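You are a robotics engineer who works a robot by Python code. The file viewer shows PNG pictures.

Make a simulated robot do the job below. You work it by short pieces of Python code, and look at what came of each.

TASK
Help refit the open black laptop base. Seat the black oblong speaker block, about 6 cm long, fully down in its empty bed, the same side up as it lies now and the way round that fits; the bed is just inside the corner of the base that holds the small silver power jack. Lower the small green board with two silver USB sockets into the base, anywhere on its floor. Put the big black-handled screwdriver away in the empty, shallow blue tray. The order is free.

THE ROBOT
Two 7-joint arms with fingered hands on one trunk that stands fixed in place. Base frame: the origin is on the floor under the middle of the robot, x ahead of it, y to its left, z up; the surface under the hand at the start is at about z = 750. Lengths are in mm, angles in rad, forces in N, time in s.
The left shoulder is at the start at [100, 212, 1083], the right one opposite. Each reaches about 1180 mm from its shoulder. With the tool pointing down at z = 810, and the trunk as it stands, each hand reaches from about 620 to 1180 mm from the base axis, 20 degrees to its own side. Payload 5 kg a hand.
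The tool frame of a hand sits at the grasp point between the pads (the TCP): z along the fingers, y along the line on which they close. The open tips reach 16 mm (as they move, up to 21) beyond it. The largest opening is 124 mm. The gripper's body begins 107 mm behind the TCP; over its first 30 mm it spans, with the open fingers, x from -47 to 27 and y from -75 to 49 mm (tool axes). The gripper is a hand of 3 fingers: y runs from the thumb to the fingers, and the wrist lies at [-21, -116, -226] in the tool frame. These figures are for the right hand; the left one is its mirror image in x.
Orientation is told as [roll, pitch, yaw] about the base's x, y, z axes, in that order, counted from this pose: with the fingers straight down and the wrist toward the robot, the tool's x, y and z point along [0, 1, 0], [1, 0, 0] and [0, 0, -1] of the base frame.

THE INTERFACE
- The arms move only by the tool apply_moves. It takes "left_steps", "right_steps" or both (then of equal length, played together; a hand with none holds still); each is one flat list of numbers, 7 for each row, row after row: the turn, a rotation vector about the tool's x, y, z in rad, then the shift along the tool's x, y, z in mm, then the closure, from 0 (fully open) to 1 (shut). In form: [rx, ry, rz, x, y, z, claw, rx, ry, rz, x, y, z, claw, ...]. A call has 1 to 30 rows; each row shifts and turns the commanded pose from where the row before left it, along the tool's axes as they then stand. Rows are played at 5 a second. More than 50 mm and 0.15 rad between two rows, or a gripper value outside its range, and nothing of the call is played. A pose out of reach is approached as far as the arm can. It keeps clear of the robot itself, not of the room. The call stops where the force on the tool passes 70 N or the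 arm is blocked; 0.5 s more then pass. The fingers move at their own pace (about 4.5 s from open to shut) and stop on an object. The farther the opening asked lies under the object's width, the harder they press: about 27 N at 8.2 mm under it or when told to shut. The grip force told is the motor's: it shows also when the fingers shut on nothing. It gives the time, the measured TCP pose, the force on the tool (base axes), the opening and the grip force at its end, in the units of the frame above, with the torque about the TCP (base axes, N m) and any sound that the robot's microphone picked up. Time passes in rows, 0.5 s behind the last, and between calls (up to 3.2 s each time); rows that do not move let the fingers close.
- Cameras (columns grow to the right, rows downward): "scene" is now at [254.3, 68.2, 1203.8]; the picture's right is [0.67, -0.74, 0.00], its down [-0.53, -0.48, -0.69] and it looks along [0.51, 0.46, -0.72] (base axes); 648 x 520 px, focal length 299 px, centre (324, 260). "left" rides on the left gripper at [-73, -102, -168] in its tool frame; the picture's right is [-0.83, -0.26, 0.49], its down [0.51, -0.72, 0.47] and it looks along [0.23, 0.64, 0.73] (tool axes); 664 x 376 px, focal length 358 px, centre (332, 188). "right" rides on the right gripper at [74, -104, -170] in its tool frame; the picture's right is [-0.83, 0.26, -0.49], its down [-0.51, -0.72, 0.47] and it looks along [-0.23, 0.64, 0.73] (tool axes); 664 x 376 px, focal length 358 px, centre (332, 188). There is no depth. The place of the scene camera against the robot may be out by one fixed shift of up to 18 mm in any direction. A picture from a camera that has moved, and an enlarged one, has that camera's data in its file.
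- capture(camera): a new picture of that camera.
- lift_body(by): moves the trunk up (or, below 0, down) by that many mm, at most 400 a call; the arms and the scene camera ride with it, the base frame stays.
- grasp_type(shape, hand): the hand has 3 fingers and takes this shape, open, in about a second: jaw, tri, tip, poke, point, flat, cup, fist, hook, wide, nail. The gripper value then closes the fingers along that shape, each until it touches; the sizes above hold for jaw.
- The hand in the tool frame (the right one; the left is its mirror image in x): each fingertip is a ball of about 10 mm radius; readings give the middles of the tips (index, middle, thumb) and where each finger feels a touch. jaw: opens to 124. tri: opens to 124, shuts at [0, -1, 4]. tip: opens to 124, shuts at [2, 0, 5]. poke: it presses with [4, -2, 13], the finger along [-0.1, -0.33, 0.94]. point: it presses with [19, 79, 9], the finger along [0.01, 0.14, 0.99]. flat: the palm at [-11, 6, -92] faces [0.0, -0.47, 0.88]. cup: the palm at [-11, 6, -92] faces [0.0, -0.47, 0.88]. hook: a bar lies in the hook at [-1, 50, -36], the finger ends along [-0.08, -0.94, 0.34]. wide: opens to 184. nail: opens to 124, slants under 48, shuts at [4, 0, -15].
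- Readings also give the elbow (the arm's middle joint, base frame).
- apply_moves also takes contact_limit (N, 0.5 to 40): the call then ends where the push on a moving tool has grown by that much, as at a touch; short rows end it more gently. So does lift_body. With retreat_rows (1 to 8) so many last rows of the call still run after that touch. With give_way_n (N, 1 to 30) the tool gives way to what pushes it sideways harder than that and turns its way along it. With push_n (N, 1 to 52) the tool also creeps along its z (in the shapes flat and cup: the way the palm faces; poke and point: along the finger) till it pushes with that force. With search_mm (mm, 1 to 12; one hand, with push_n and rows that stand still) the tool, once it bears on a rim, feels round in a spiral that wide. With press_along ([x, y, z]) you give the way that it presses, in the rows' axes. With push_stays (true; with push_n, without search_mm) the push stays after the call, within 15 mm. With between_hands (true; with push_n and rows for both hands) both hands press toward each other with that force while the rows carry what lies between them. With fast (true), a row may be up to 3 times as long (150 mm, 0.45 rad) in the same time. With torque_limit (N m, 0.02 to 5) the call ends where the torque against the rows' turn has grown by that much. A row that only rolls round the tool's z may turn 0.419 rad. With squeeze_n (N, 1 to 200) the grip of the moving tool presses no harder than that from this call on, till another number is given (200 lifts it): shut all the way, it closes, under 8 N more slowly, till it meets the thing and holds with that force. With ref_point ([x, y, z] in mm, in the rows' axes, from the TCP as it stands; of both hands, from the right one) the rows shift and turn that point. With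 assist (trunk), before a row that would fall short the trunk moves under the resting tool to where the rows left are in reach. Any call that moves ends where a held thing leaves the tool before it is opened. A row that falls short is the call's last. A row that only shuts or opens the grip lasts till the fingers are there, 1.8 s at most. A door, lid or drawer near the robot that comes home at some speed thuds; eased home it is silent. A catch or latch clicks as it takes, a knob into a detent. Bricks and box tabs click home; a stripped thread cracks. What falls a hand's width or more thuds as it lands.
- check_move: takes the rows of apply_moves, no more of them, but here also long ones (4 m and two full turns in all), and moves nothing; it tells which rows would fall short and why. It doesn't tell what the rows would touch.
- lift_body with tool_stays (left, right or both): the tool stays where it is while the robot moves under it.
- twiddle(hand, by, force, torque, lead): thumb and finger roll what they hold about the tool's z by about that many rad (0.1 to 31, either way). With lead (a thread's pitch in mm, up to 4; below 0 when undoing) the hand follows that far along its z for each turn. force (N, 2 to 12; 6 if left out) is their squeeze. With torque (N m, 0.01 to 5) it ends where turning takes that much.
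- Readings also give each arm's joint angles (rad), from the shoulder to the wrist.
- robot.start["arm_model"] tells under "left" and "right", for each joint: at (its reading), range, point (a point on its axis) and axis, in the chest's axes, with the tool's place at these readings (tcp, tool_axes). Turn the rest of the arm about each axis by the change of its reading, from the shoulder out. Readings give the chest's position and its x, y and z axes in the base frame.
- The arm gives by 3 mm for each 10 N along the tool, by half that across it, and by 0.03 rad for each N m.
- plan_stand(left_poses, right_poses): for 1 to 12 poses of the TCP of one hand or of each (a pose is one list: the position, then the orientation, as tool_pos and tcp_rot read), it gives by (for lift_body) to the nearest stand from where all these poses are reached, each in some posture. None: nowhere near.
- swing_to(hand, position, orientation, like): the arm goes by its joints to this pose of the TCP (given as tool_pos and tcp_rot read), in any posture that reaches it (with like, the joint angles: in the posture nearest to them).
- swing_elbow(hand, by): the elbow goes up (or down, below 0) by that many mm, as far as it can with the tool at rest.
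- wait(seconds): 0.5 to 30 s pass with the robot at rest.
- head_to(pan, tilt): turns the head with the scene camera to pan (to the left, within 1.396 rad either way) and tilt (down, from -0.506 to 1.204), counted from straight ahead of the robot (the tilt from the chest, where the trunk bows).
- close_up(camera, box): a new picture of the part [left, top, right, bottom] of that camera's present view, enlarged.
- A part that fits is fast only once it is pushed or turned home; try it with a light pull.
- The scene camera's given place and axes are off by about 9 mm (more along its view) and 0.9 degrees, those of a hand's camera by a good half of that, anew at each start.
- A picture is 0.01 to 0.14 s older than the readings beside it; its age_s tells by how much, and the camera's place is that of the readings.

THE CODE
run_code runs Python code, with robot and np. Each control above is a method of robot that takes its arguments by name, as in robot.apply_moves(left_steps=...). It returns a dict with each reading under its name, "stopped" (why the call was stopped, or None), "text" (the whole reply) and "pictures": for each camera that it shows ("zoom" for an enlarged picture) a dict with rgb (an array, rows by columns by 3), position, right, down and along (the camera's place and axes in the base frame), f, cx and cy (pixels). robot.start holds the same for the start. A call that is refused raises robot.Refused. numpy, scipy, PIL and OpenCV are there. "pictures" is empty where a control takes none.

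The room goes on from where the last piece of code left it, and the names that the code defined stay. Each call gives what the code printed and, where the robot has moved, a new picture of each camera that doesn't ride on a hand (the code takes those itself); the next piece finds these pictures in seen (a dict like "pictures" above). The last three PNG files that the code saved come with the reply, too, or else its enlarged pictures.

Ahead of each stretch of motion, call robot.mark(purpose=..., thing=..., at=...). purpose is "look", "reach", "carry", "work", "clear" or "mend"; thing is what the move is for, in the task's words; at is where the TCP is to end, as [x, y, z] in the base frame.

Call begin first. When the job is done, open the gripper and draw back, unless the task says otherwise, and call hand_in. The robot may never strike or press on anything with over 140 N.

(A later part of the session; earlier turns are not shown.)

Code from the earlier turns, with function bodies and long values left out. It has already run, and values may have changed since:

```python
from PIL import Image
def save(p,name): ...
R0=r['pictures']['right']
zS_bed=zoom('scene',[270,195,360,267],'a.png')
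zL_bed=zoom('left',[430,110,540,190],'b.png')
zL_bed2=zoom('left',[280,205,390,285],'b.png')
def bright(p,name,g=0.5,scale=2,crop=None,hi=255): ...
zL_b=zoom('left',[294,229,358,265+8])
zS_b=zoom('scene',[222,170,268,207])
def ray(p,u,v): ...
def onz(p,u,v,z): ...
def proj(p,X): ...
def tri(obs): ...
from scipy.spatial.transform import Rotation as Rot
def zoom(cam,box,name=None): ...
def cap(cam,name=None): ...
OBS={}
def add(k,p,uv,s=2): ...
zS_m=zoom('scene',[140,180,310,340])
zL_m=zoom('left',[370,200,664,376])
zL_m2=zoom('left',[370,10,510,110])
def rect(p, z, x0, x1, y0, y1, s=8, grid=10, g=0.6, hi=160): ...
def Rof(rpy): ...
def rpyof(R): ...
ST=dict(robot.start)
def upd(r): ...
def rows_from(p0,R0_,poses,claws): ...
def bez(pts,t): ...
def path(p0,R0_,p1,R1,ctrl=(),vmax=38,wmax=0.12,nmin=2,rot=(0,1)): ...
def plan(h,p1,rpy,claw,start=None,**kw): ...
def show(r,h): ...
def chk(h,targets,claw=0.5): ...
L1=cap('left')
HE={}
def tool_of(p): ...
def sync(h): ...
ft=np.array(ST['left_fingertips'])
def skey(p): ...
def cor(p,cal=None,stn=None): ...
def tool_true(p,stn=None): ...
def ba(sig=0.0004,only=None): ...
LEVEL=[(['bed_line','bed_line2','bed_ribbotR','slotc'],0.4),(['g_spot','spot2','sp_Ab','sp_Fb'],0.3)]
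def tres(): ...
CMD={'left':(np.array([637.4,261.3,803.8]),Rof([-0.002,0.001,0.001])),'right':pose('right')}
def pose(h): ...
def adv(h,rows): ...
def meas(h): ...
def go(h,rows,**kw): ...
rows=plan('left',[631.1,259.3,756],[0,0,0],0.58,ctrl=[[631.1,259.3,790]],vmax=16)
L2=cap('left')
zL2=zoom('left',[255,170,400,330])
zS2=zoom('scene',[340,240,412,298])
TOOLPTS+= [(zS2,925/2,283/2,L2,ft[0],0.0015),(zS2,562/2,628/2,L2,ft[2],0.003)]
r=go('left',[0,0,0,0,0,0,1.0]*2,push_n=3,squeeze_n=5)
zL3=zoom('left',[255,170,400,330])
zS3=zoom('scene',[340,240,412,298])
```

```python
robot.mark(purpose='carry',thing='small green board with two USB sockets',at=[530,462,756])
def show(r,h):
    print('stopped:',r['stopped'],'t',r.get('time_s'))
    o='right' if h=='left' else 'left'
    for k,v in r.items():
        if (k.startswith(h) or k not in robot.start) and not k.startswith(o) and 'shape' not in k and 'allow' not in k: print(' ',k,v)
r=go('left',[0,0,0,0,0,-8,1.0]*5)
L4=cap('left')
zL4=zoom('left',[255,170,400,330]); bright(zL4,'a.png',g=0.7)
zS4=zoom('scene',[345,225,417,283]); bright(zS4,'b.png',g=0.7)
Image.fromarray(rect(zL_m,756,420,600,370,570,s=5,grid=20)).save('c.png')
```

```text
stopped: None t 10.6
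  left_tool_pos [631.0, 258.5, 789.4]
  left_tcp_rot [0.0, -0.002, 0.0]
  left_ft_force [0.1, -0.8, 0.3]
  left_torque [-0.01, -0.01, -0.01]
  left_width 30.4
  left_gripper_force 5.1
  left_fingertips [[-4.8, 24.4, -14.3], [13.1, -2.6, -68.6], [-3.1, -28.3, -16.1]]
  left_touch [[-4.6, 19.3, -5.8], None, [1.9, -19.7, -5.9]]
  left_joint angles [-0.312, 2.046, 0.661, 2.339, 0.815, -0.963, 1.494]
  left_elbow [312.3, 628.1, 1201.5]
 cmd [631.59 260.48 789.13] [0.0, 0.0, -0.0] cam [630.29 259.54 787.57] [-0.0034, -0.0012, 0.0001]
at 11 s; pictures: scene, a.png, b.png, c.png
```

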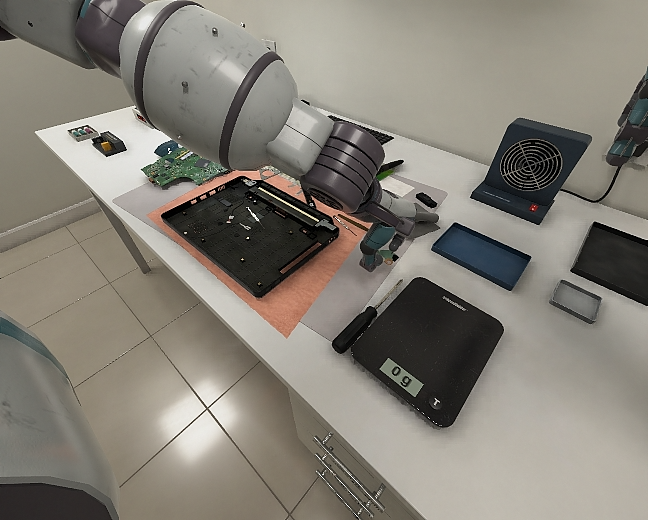

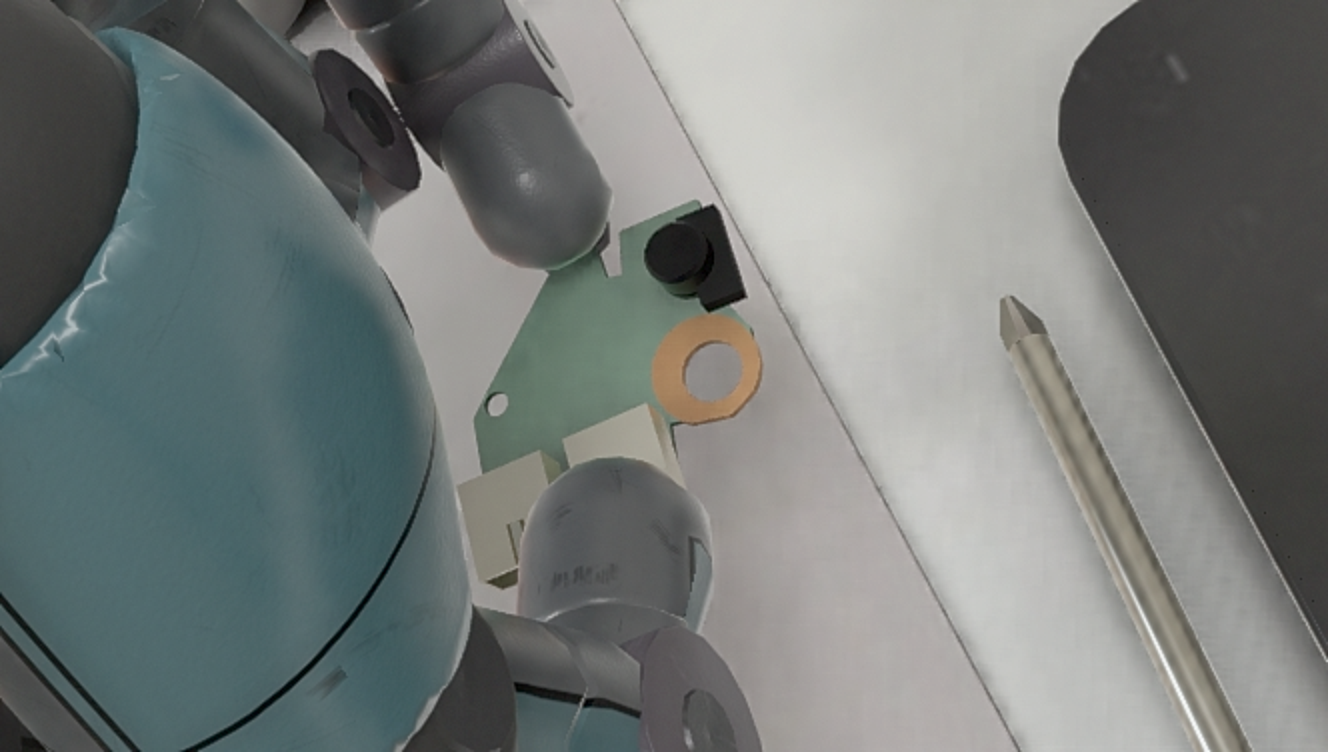

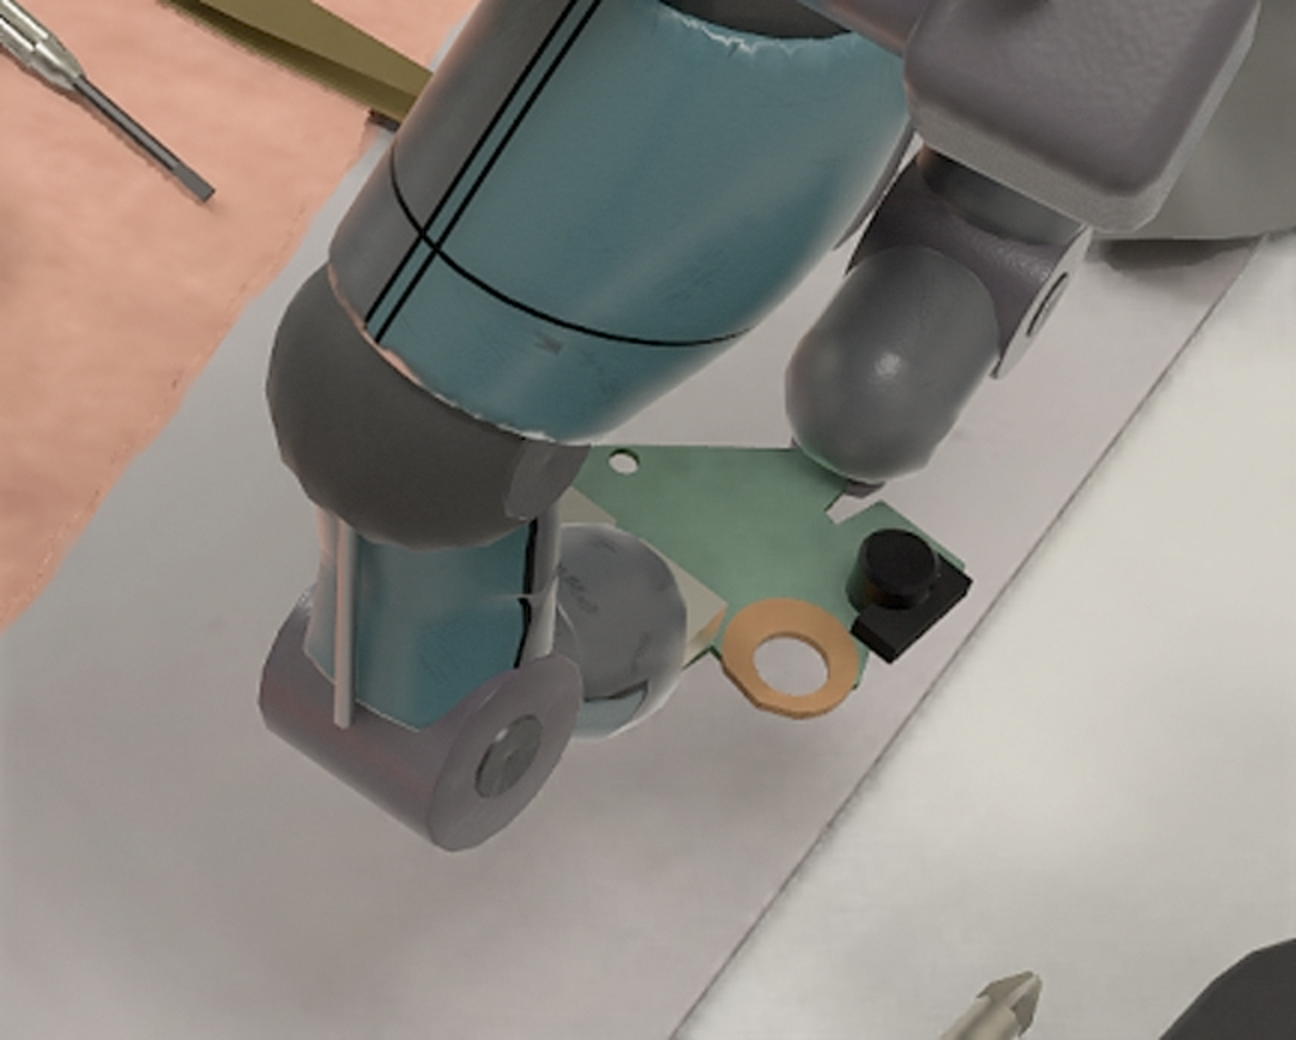

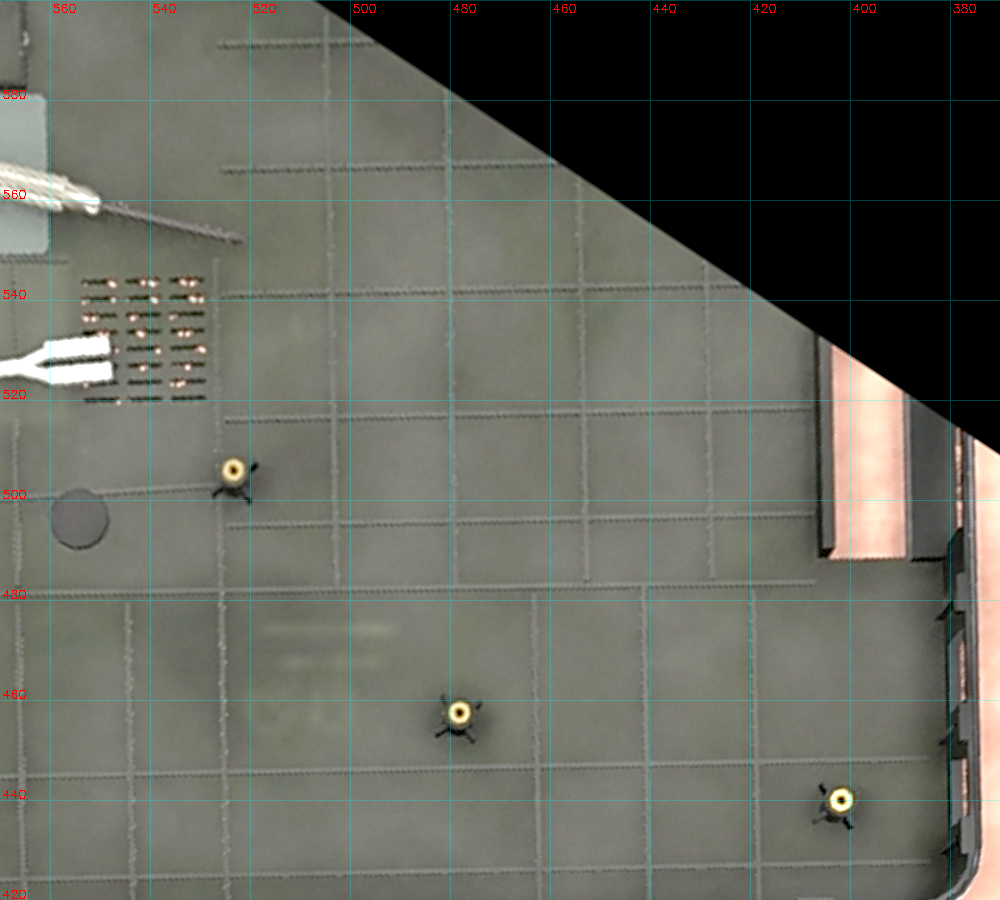

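```python
print('post5',onz(cor(zS_m),1075/2,339/2,763))
robot.mark(purpose='carry',thing='small green board with two USB sockets',at=[515,450,754])
rows=plan('left',[515,450,763],[0,0,0],1.0,ctrl=[[625,275,825],[515,450,850]],vmax=28)
print(len(rows)//7)
for i in range(len(rows)//7): print(adv('left',rows[:7*i+7])[0])
r=go('left',rows)
if not r['stopped']:
    r=go('left',[0,0,0,0,0,2,1.0]*7,contact_limit=2)
L5=cap('left');bright(L5,'a.png',g=0.7)
zL5=zoom('left',[255,170,400,330]); bright(zL5,'b.png',g=0.7)
```

```text
post5 [580.01 467.84 763.  ]
13
[630.4  262.81 793.17]
[625.9  270.73 800.49]
[617.26 285.23 808.31]
[604.5  306.18 815.33]
[590.24 329.36 819.94]
[575.75 352.75 822.01]
[561.18 376.18 821.47]
[546.72 399.36 817.71]
[532.81 421.6  809.29]
[521.7  439.33 794.91]
[516.46 447.67 779.25]
[515.12 449.81 767.82]
[515. 450. 763.]
stopped: None t 13.6
  left_tool_pos [514.7, 450.6, 763.6]
  left_tcp_rot [0.005, 0.0, -0.001]
  left_ft_force [-1.1, 0.3, 0.2]
  left_torque [0.02, 0.0, -0.03]
  left_width 30.4
  left_gripper_force 4.9
  left_fingertips [[-5.3, 23.5, -13.0], [13.1, -2.6, -68.6], [-3.4, -27.4, -15.8]]
  left_touch [[-3.7, 18.6, -6.1], None, [1.9, -19.7, -6.2]]
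  left_joint angles [-0.108, 1.145, 0.675, 2.388, 0.946, -1.164, 0.557]
  left_elbow [-2.3, 655.4, 933.3]
 cmd [515. 450. 763.] [-0.0, 0.0, 0.0] cam [513.38 451.01 762.15] [0.0034, 0.004, -0.0006]
stopped: stopped in row 5 (left hand): the force on the tool changed by as much as was asked; the commanded pose now lies on the row's line, as far along as the tool got t 15.2
  left_tool_pos [514.3, 449.8, 757.2]
  left_tcp_rot [0.003, 0.0, -0.001]
  left_ft_force [0.3, 1.2, 0.9]
  left_torque [-0.05, 0.02, 0.01]
  left_width 30.1
  left_gripper_force 4.8
  left_fingertips [[-5.6, 24.7, -14.3], [13.1, -2.6, -68.6], [-4.1, -26.3, -16.1]]
  left_touch [[-1.8, 19.8, -5.7], None, [0.0, -17.9, -7.2]]
  left_joint angles [-0.108, 1.141, 0.661, 2.384, 0.934, -1.152, 0.559]
  left_elbow [-0.7, 657.1, 930.7]
  stopped in row 5 (left hand) the force on the tool changed by as much as was asked; the commanded pose now lies on the row's line, as far along as the tool got
 cmd [515. 450. 749.] [-0.0, 0.0, 0.0] cam [513.03 448.59 754.93] [0.0009, 0.0033, 0.0003]
at 15 s; pictures: scene, a.png, b.png
```

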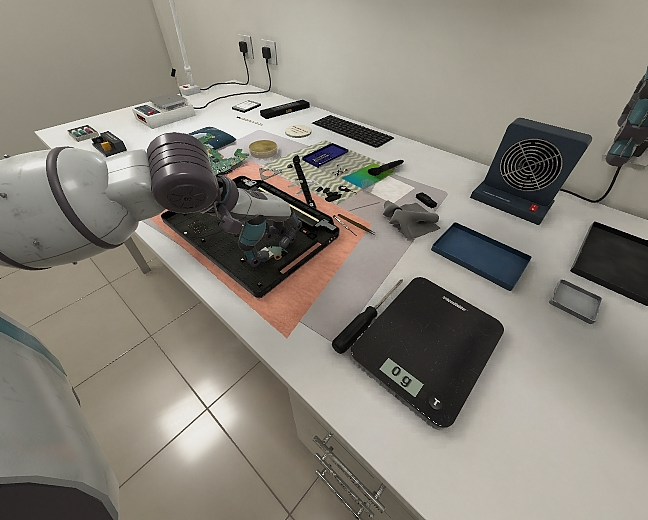

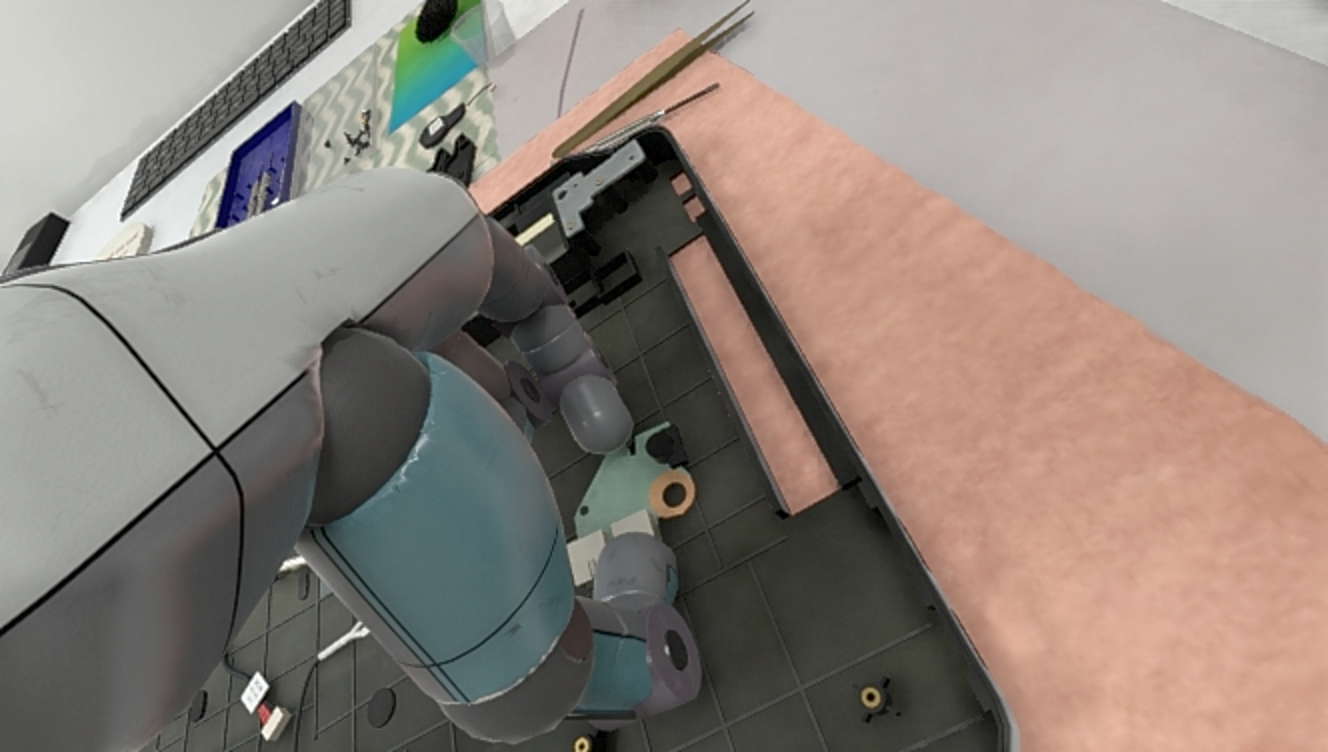

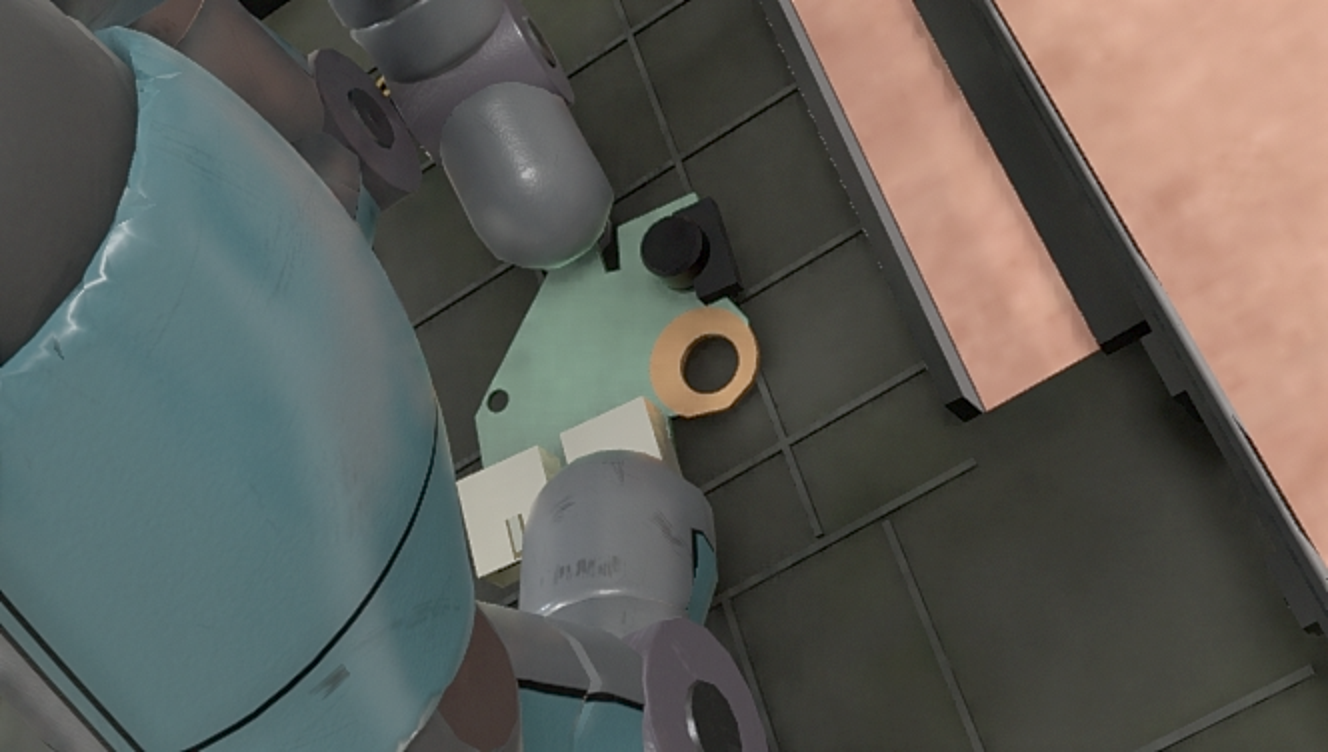

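```python
zL5b=zoom('left',[255,255,475,376]); bright(zL5b,'a.png',g=0.6)
zS5=zoom('scene',[228,205,308,270]); bright(zS5,'b.png',g=0.55)
zL5c=zoom('left',[250,50,380,150]); bright(zL5c,'c.png',g=0.6)
ft5=np.array([[-5.1,24.3,-14.0],[13.1,-2.6,-68.6],[-3.6,-27.0,-16.0]])
```

```text
at 15 s; pictures: a.png, b.png, c.png
```

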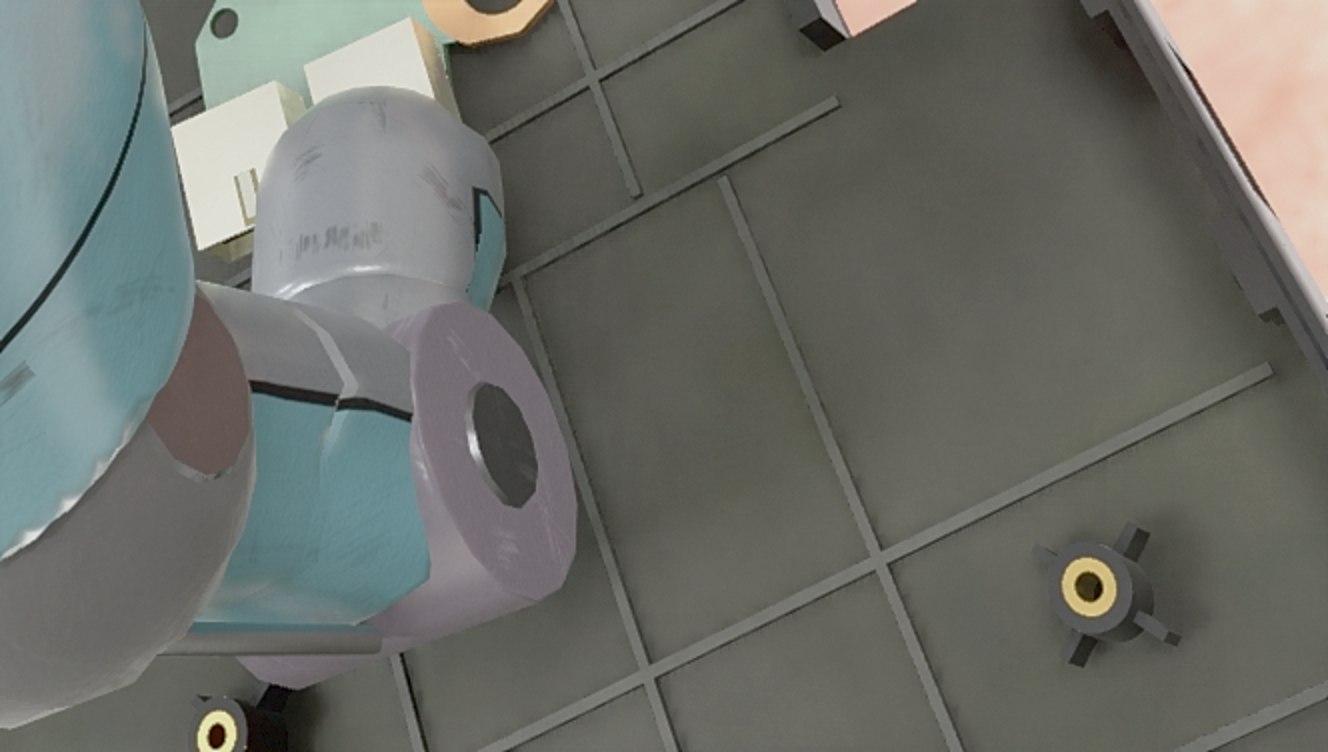

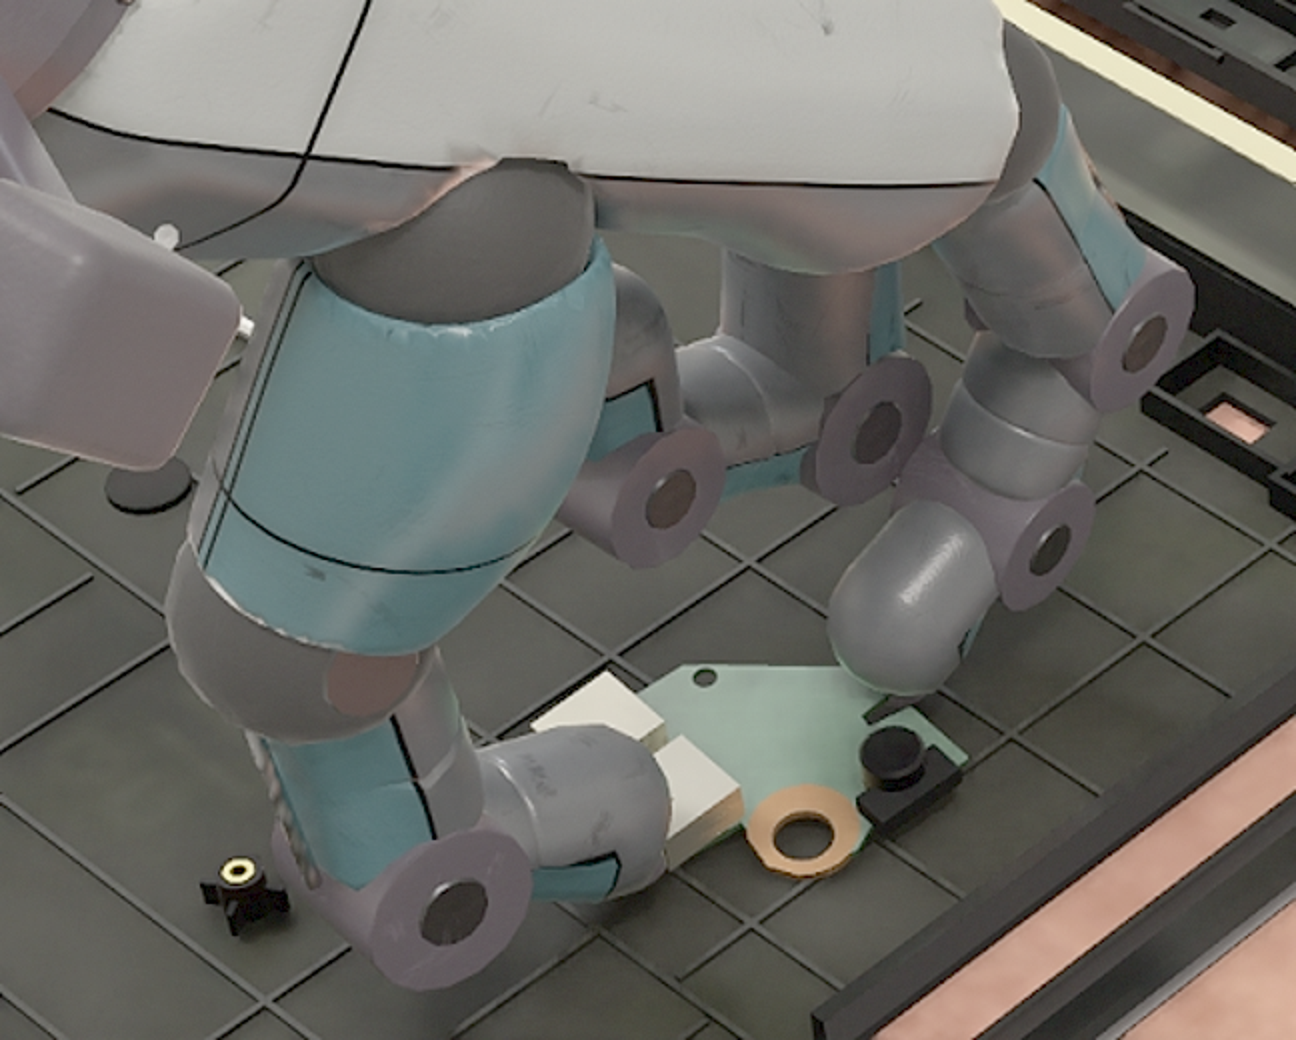

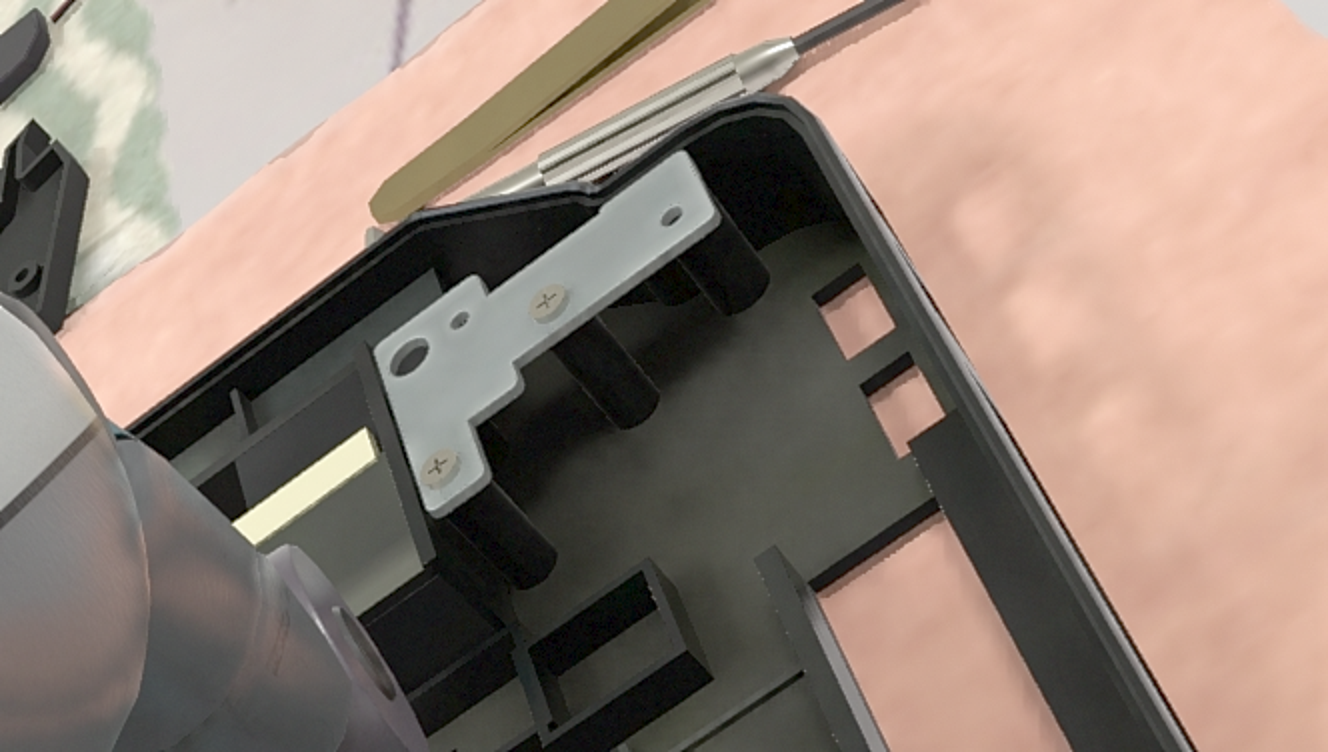

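```python
HE['left']=(np.array([-73.1,-102.6,-166.2]),HE['left'][1])
add('post1',zL5b,(1088,587));add('post2',zL5b,(216,736));add('post2',zS5,(238,871))
add('x1',zS_m,(818,607));add('x1',zL_m,(914,271));add('x1',zL5b,(879,562))
add('x5',zL5b,(592,78));add('x5',zS5,(750,923))
add('rs1',zL5c,(437,466));add('rs1',zS_bed,(341,214),1);add('rs1',zL_bed,(252,197.5),1)
add('rs2',zL5c,(546,301));add('rs2',zS_bed,(409,217),1);add('rs2',zL_bed,(283,139),1)
add('rh',zL5c,(672,215));add('rh',zS_bed,(449,241),1);add('rh',zL_bed,(331,110),1)
LEVEL[0]=(['bed_line','bed_line2','x1','x5'],0.3)
TOOLPTS+=[(zS5,897/2,628/2,L5,ft5[0],0.002),(zS5,588/2,812/2,L5,ft5[2],0.003)]
P=ba(only=['sp_A','sp_C','bed','post','x','rs','rh','spot']);tres()
tp,TR=tool_true(L5);print(tp)
K,e=tri([(cor(zL5b),503/2,444/2),(cor(zS5),454/2,912/2)]);print('knuckle',TR.T@(K-tp),e)
c=cor(zS5);print('r',90/2/c['f']*((K-c['position'])@c['along']))
```

```text
cost 403.62205333869883 210 max 36.75082504399806
scene [-4.58  1.69  5.64] [ 0.29  0.1  -0.27] sd [1.43 1.02 1.23] [0.09 0.13 0.11]
left [  2.29  -3.03 -15.61] [-0.68  0.46  0.11] sd [0.52 0.61 0.87] [0.12 0.1  0.12]
right [-0.78  2.01 -1.39] [-0.4   0.09 -0.33] sd [1.63 1.73 1.6 ] [0.19 0.2  0.16]
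left [ 338.  509. 1205.] [ 0.32  0.13 -0.13] [-0.01  0.02 -0.04]
left [412. 375. 923.] [-1.28 -0.51 -0.21] [ 0.03 -0.01  0.02]
left [529. 189. 923.] [ 0.26  0.03 -0.08] [-0.  0.  0.]
left [535. 189. 972.] [0.39 0.19 0.48] [-0.03 -0.01  0.01]
right [ 696.  113. 1207.] [-0.05  0.13 -0.03] [-0.01  0.   -0.01]
scene [ 254.   68. 1204.] [-0.01  0.    0.  ] [ 0.  0. -0.]
bed_pad1 [614.43 717.23 761.26] [0.0, 0.0] [1.18 1.09 1.06]
bed_boss [637.32 716.81 771.87] [0.03, 0.03] [1.2  1.09 1.05]
bed_ribtopR [602.31 706.02 766.86] [0.18, 0.18] [1.13 1.06 1.04]
bed_ribtopL [601.55 722.93 767.33] [0.01, 0.01] [1.17 1.1  1.05]
bed_ribbotR [601.63 705.69 759.39] [0.01, 0.01] [1.13 1.06 1.04]
bed_screw [632.13 673.71 776.28] [0.07, 0.07] [1.09 0.98 0.99]
bed_hole [634.44 686.37 775.47] [0.04, 0.04] [1.13 1.01 1.  ]
bed_line [601.4  683.12 759.61] [0.01, 0.01] [1.06 0.98 0.86]
bed_line2 [587.23 683.08 759.58] [0.05, 0.05] [1.05 0.98 0.86]
sp_A [905.87 340.14 763.23] [0.03, 0.2, 0.18] [1.14 0.88 1.03]
sp_C [906.38 280.11 762.92] [0.05, 0.15, 0.05, 0.08] [1.14 0.89 1.04]
sp_Ab [905.92 340.4  753.1 ] [0.02, 0.04, 0.03] [1.15 0.88 1.01]
post1 [439.08 404.16 764.12] [0.08, 0.15, 0.15] [0.68 0.78 0.92]
post2 [456.37 479.25 764.16] [0.08, 0.02, 0.1, 0.02] [0.72 0.81 0.84]
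post3 [503.92 523.73 764.57] [0.07, 0.07] [0.82 0.84 0.99]
post4 [435.44 590.51 764.78] [0.03, 0.03] [0.87 0.95 1.04]
spot2 [708.18 266.75 752.78] [0.06, 0.13, 0.12] [0.84 0.68 0.95]
x1 [447.65 419.59 759.91] [4.79, 2.83, 6.02] [0.67 0.76 0.86]
x5 [496.7  428.5  759.52] [0.01, 0.01] [0.69 0.73 0.85]
rs1 [630.79 433.88 775.11] [0.15, 0.11, 0.06] [0.75 0.67 0.8 ]
rs2 [643.42 416.68 775.26] [0.12, 0.2, 0.1] [0.76 0.67 0.81]
rh [644.25 400.89 774.36] [0.05, 0.01, 0.06] [0.76 0.66 0.81]
left [ -1.9  35.1 -12. ] [0.03 0.36]
left [ -1.9 -35.9 -12.8] [ 0.   -0.29]
scene [ -1.9  35.1 -12. ] [ 0.84 -1.12]
scene [ -1.9 -35.9 -12.8] [-1.57  1.25]
scene [ -0.2 -71.9   1.7] [ 0.03 -0.8 ]
scene [-9.1 70.7  4.3] [-0.64  0.6 ]
left [16.3 71.   4.8] [0.18 0.88]
left [-9.1 70.7  4.3] [ 1.01 -0.31]
scene [ -1.9  35.1 -12. ] [ 0.17 -0.3 ]
scene [ -1.9 -35.9 -12.8] [-0.21 -0.73]
scene [ -5.1  24.3 -14. ] [0.48 0.03]
scene [ -3.6 -27.  -16. ] [-0.03  0.37]
[514.31 449.43 757.81]
knuckle [-11.68 -53.17 -24.09] [0.06, 0.06]
r 10.861875779531799
at 15 s; pictures: none, as the robot has not moved
```

```python
OBS['x1'].pop(0)
P=ba(only=['sp_A','sp_C','bed','post','x','spot'])
zf=P['bed_ribbotR'][2]
Image.fromarray(rect(zL_bed2,zf,540,670,640,750,s=8)).save('a.png')
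print('plate',tri([(cor(zL_bed2),425,313),(cor(zS_b),289/2,955/2)]))
for nm,a,b in [('jackNL',(359,251),(583,298)),('jackNR',(478,186),(668,346)),('jackFL',(334,163),(665,255)),('rwall_near_top',(846,306),(634,642)),('rwall_near_bot',(893,335),(652,712)),('clip',(238,501),(313,291)),('clip2',(221,436),(372,261)),('batt',(858,143),(766,555)),('wrib',(324,523),(378,412)),('wribtop',(248,478),(346,300))]:
    print(nm,tri([(cor(zL_b),a[0]/2,a[1]/2),(cor(zS_b),b[0]/2,b[1]/2)]))
Image.fromarray(rect(R0,752.5,780,980,220,400,s=5,grid=20,g=0.8,hi=220)).save('b.png')
```

```text
cost 107.85602318224352 208 max 3.1615857070642575
scene [-4.99  1.06  5.46] [ 0.22  0.14 -0.29] sd [1.42 1.01 1.23] [0.09 0.13 0.11]
left [  2.18  -3.14 -15.81] [-0.7   0.49  0.08] sd [0.52 0.61 0.87] [0.12 0.1  0.12]
right [-0.74  1.81 -1.58] [-0.43  0.11 -0.34] sd [1.63 1.73 1.6 ] [0.19 0.21 0.16]
left [ 338.  509. 1205.] [ 0.26  0.21 -0.08] [-0.    0.02 -0.03]
left [412. 375. 923.] [-1.06 -0.56 -0.19] [ 0.02 -0.02 -0.  ]
left [529. 189. 923.] [ 0.29  0.02 -0.1 ] [-0.  0.  0.]
left [535. 189. 972.] [0.33 0.19 0.44] [-0.03  0.    0.02]
right [ 696.  113. 1207.] [-0.05  0.12 -0.03] [-0.01  0.   -0.01]
scene [ 254.   68. 1204.] [-0.01  0.    0.  ] [ 0.  0. -0.]
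bed_pad1 [614.57 717.41 760.67] [0.01, 0.01] [1.17 1.09 1.06]
bed_boss [637.49 717.01 771.27] [0.02, 0.02] [1.2  1.08 1.05]
bed_ribtopR [602.43 706.18 766.3 ] [0.18, 0.18] [1.13 1.05 1.04]
bed_ribtopL [601.68 723.12 766.73] [0.01, 0.01] [1.16 1.09 1.05]
bed_ribbotR [601.74 705.84 758.83] [0.01, 0.01] [1.13 1.05 1.04]
bed_screw [632.24 673.82 775.8 ] [0.09, 0.09] [1.09 0.97 0.98]
bed_hole [634.57 686.5  774.95] [0.06, 0.06] [1.12 1.   1.  ]
bed_line [601.55 683.31 758.98] [0.01, 0.01] [1.06 0.97 0.86]
bed_line2 [587.37 683.26 758.95] [0.05, 0.05] [1.04 0.97 0.86]
sp_A [905.92 340.04 763.13] [0.02, 0.21, 0.19] [1.14 0.88 1.03]
sp_C [906.42 279.99 762.87] [0.05, 0.16, 0.05, 0.09] [1.13 0.88 1.04]
sp_Ab [905.94 340.28 753.04] [0.01, 0.02, 0.02] [1.15 0.88 1.  ]
post1 [438.97 403.89 764.17] [0.05, 0.13, 0.08] [0.68 0.77 0.91]
post2 [456.23 479.06 764.13] [0.05, 0.01, 0.08, 0.04] [0.71 0.81 0.84]
post3 [503.83 523.62 764.47] [0.06, 0.06] [0.81 0.83 0.99]
post4 [435.34 590.43 764.61] [0.01, 0.01] [0.87 0.94 1.04]
spot2 [708.14 266.63 752.83] [0.05, 0.13, 0.11] [0.83 0.68 0.95]
x1 [447.76 419.47 759.  ] [0.02, 0.02] [0.67 0.75 0.85]
x5 [496.86 428.49 759.01] [0.01, 0.01] [0.69 0.72 0.85]
plate (array([557.3 , 654.18, 762.94]), [0.0, 0.0])
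jackNL (array([632.87, 708.99, 772.63]), [0.04, 0.04])
jackNR (array([632.44, 695.43, 773.1 ]), [0.15, 0.15])
jackFL (array([642.55, 708.86, 773.07]), [0.08, 0.08])
rwall_near_top (array([605.89, 667.46, 766.04]), [0.22, 0.22])
rwall_near_bot (array([605.52, 666.71, 758.84]), [0.01, 0.01])
clip (array([614.95, 726.76, 773.92]), [0.11, 0.11])
clip2 (array([621.78, 726.67, 774.2 ]), [0.06, 0.06])
batt (array([615.38, 658.46, 774.34]), [0.24, 0.24])
wrib (array([617.89, 725.99, 759.52]), [0.5, 0.5])
wribtop (array([617.85, 726.2 , 771.92]), [0.09, 0.09])
at 15 s; pictures: a.png, b.png
```

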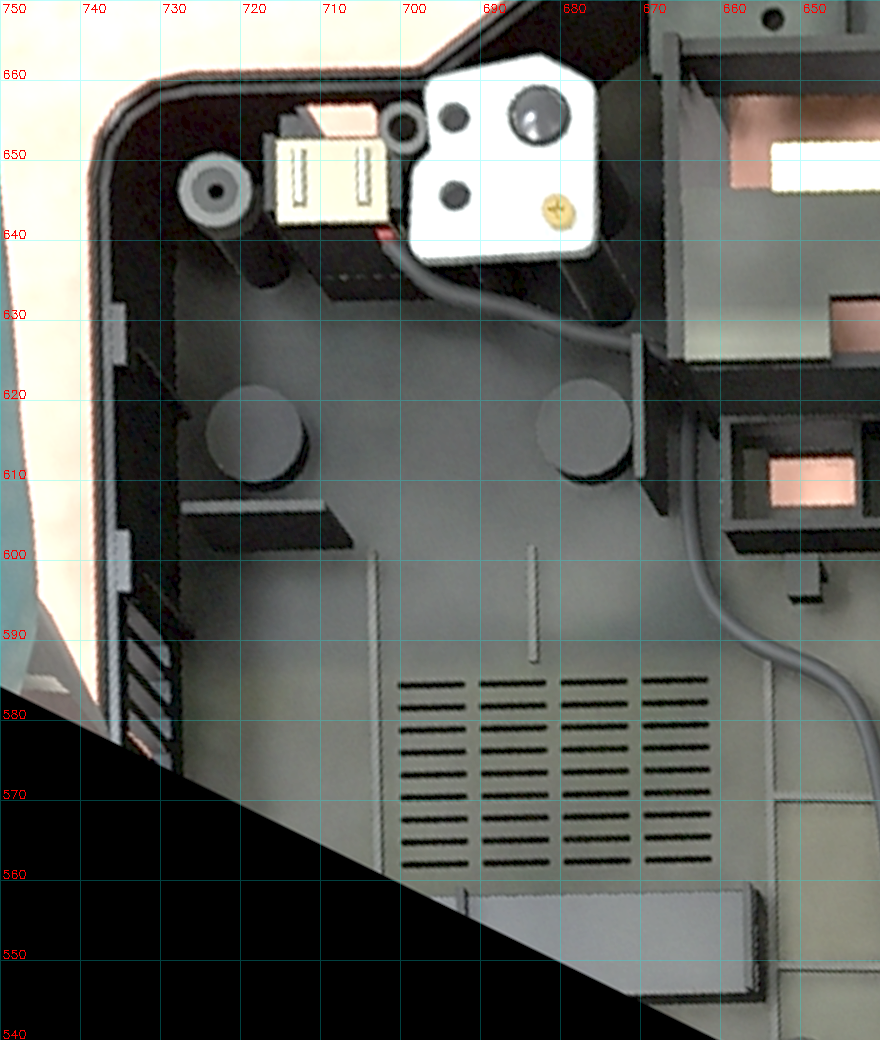

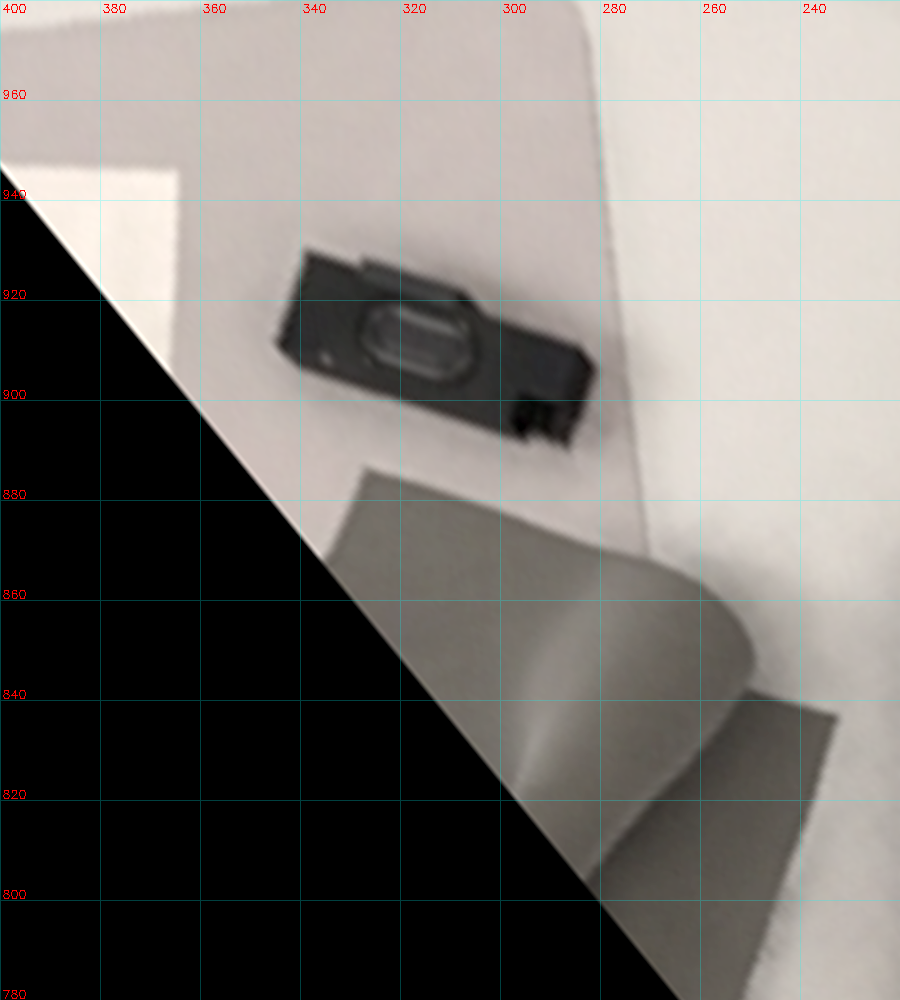

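```python
CMD['left']=(np.array([514.2,449.5,757.0]),CMD['left'][1])
robot.mark(purpose='clear',thing='small green board with two USB sockets',at=[535,443,835])
r=go('left',[0,0,0,0,0,0,0.58]+plan('left',[535,443,835],[0,0,0],0.58,ctrl=[[514,449.5,810]],vmax=22))
L6=cap('left');bright(L6,'a.png',g=0.7)
zS6=zoom('scene',[228,215,308,280]); bright(zS6,'b.png',g=0.55)
cL=cor(zL_m2)
for uv,z in [((880,458),753),((945,245),775),((735,360),768),((772,328),753),((1010,440),753),((1120,5),778)]: print(onz(cL,uv[0]/2,uv[1]/2,z))
```

```text
stopped: None t 17.7
  left_tool_pos [535.0, 442.6, 835.0]
  left_tcp_rot [0.005, 0.0, 0.001]
  left_ft_force [0.0, 0.0, -0.6]
  left_torque [0.02, 0.01, -0.02]
  left_width 52.1
  left_gripper_force 0.1
  left_fingertips [[-2.2, 35.8, -10.9], [12.9, -4.7, -56.7], [-3.8, -37.0, -12.9]]
  left_joint angles [-0.028, 1.246, 0.752, 2.386, 1.08, -1.262, 0.6]
  left_elbow [43.5, 674.8, 967.0]
 cmd [535. 443. 835.] [0.0, 0.0, 0.0] cam [535.01 443.   835.69] [0.0017, 0.0023, 0.0002]
[785.95 351.47 753.  ]
[808.6  318.65 775.  ]
[822.09 363.92 768.  ]
[840.85 348.56 753.  ]
[769.56 330.03 753.  ]
[839.44 259.1  778.  ]
at 18 s; pictures: scene, a.png, b.png
```

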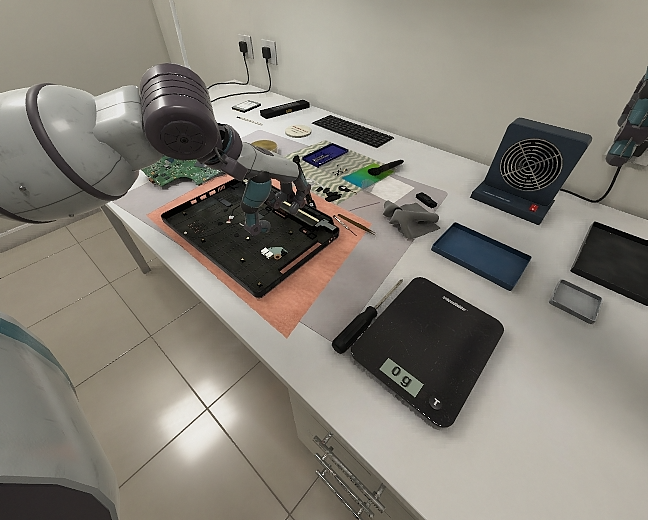

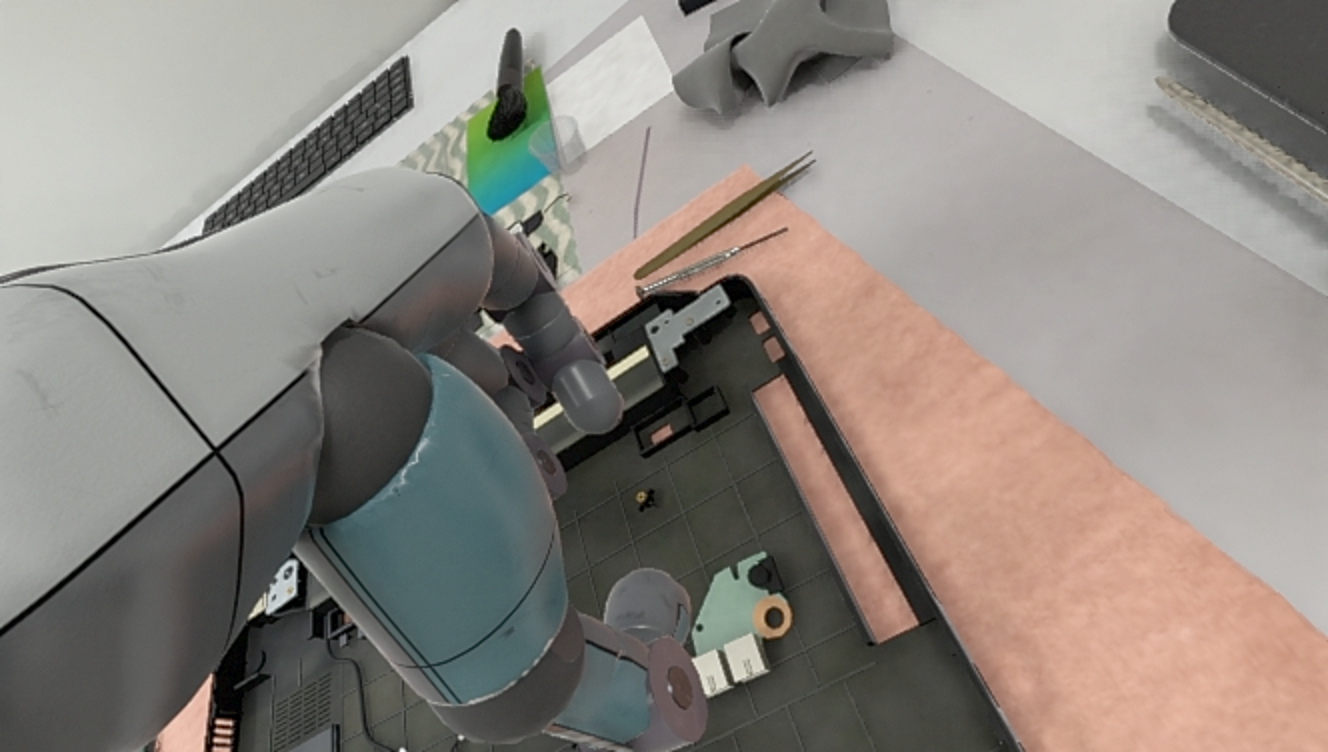

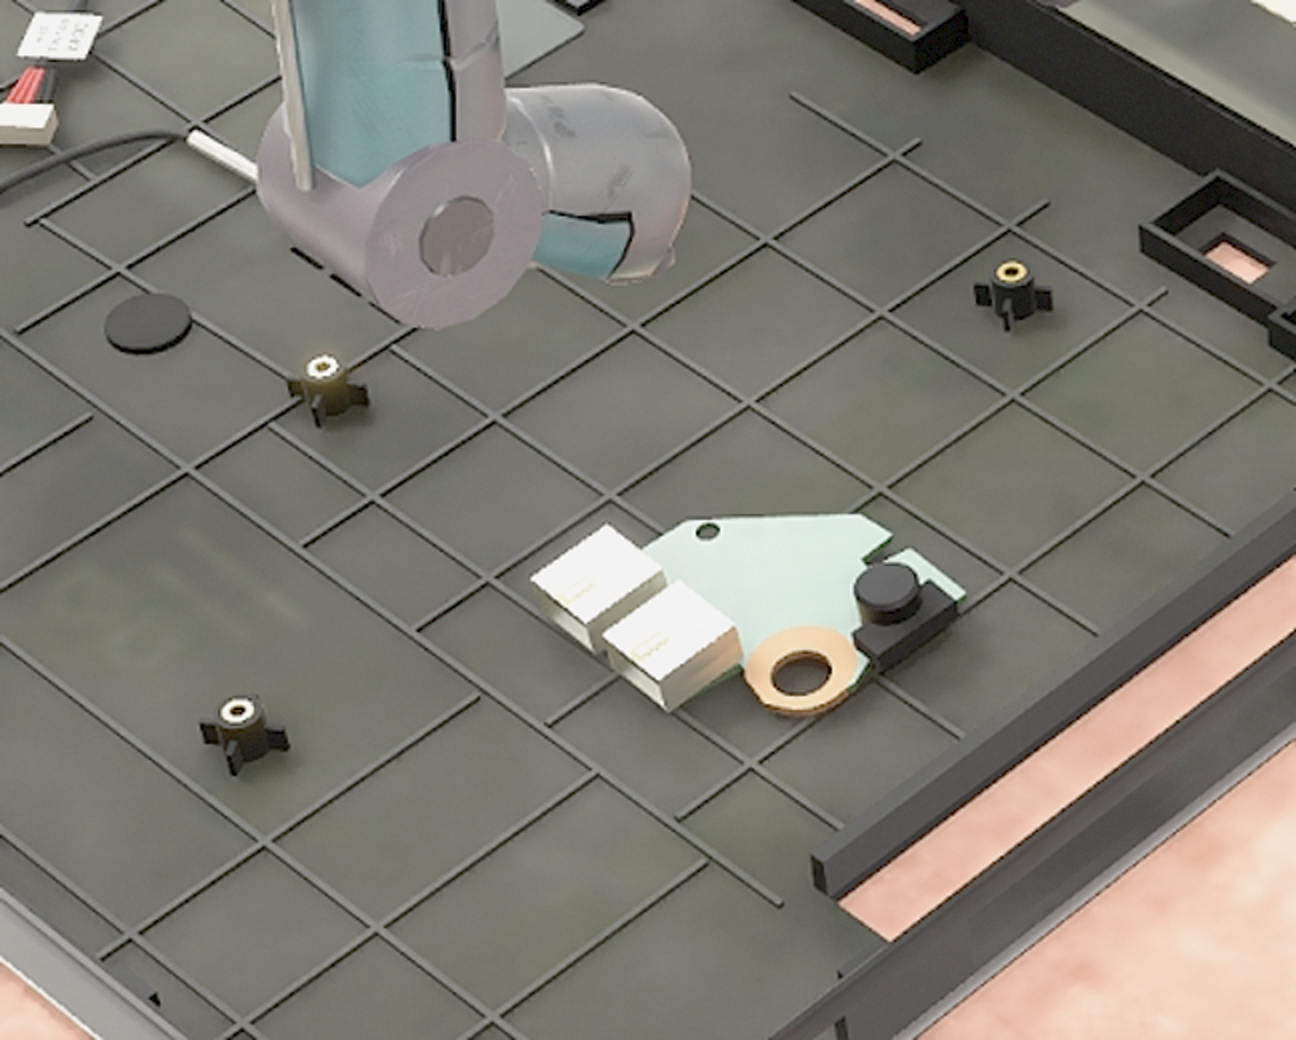

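```python
zL6=zoom('left',[100,275,195,355]); bright(zL6,'a.png',g=0.55,hi=130)
zL6b=zoom('left',[105,305,185,350]); bright(zL6b,'b.png',g=0.55,hi=130)
zL6c=zoom('left',[560,0,664,120]); bright(zL6c,'c.png',g=0.55)
```

```text
at 18 s; pictures: a.png, b.png, c.png
```

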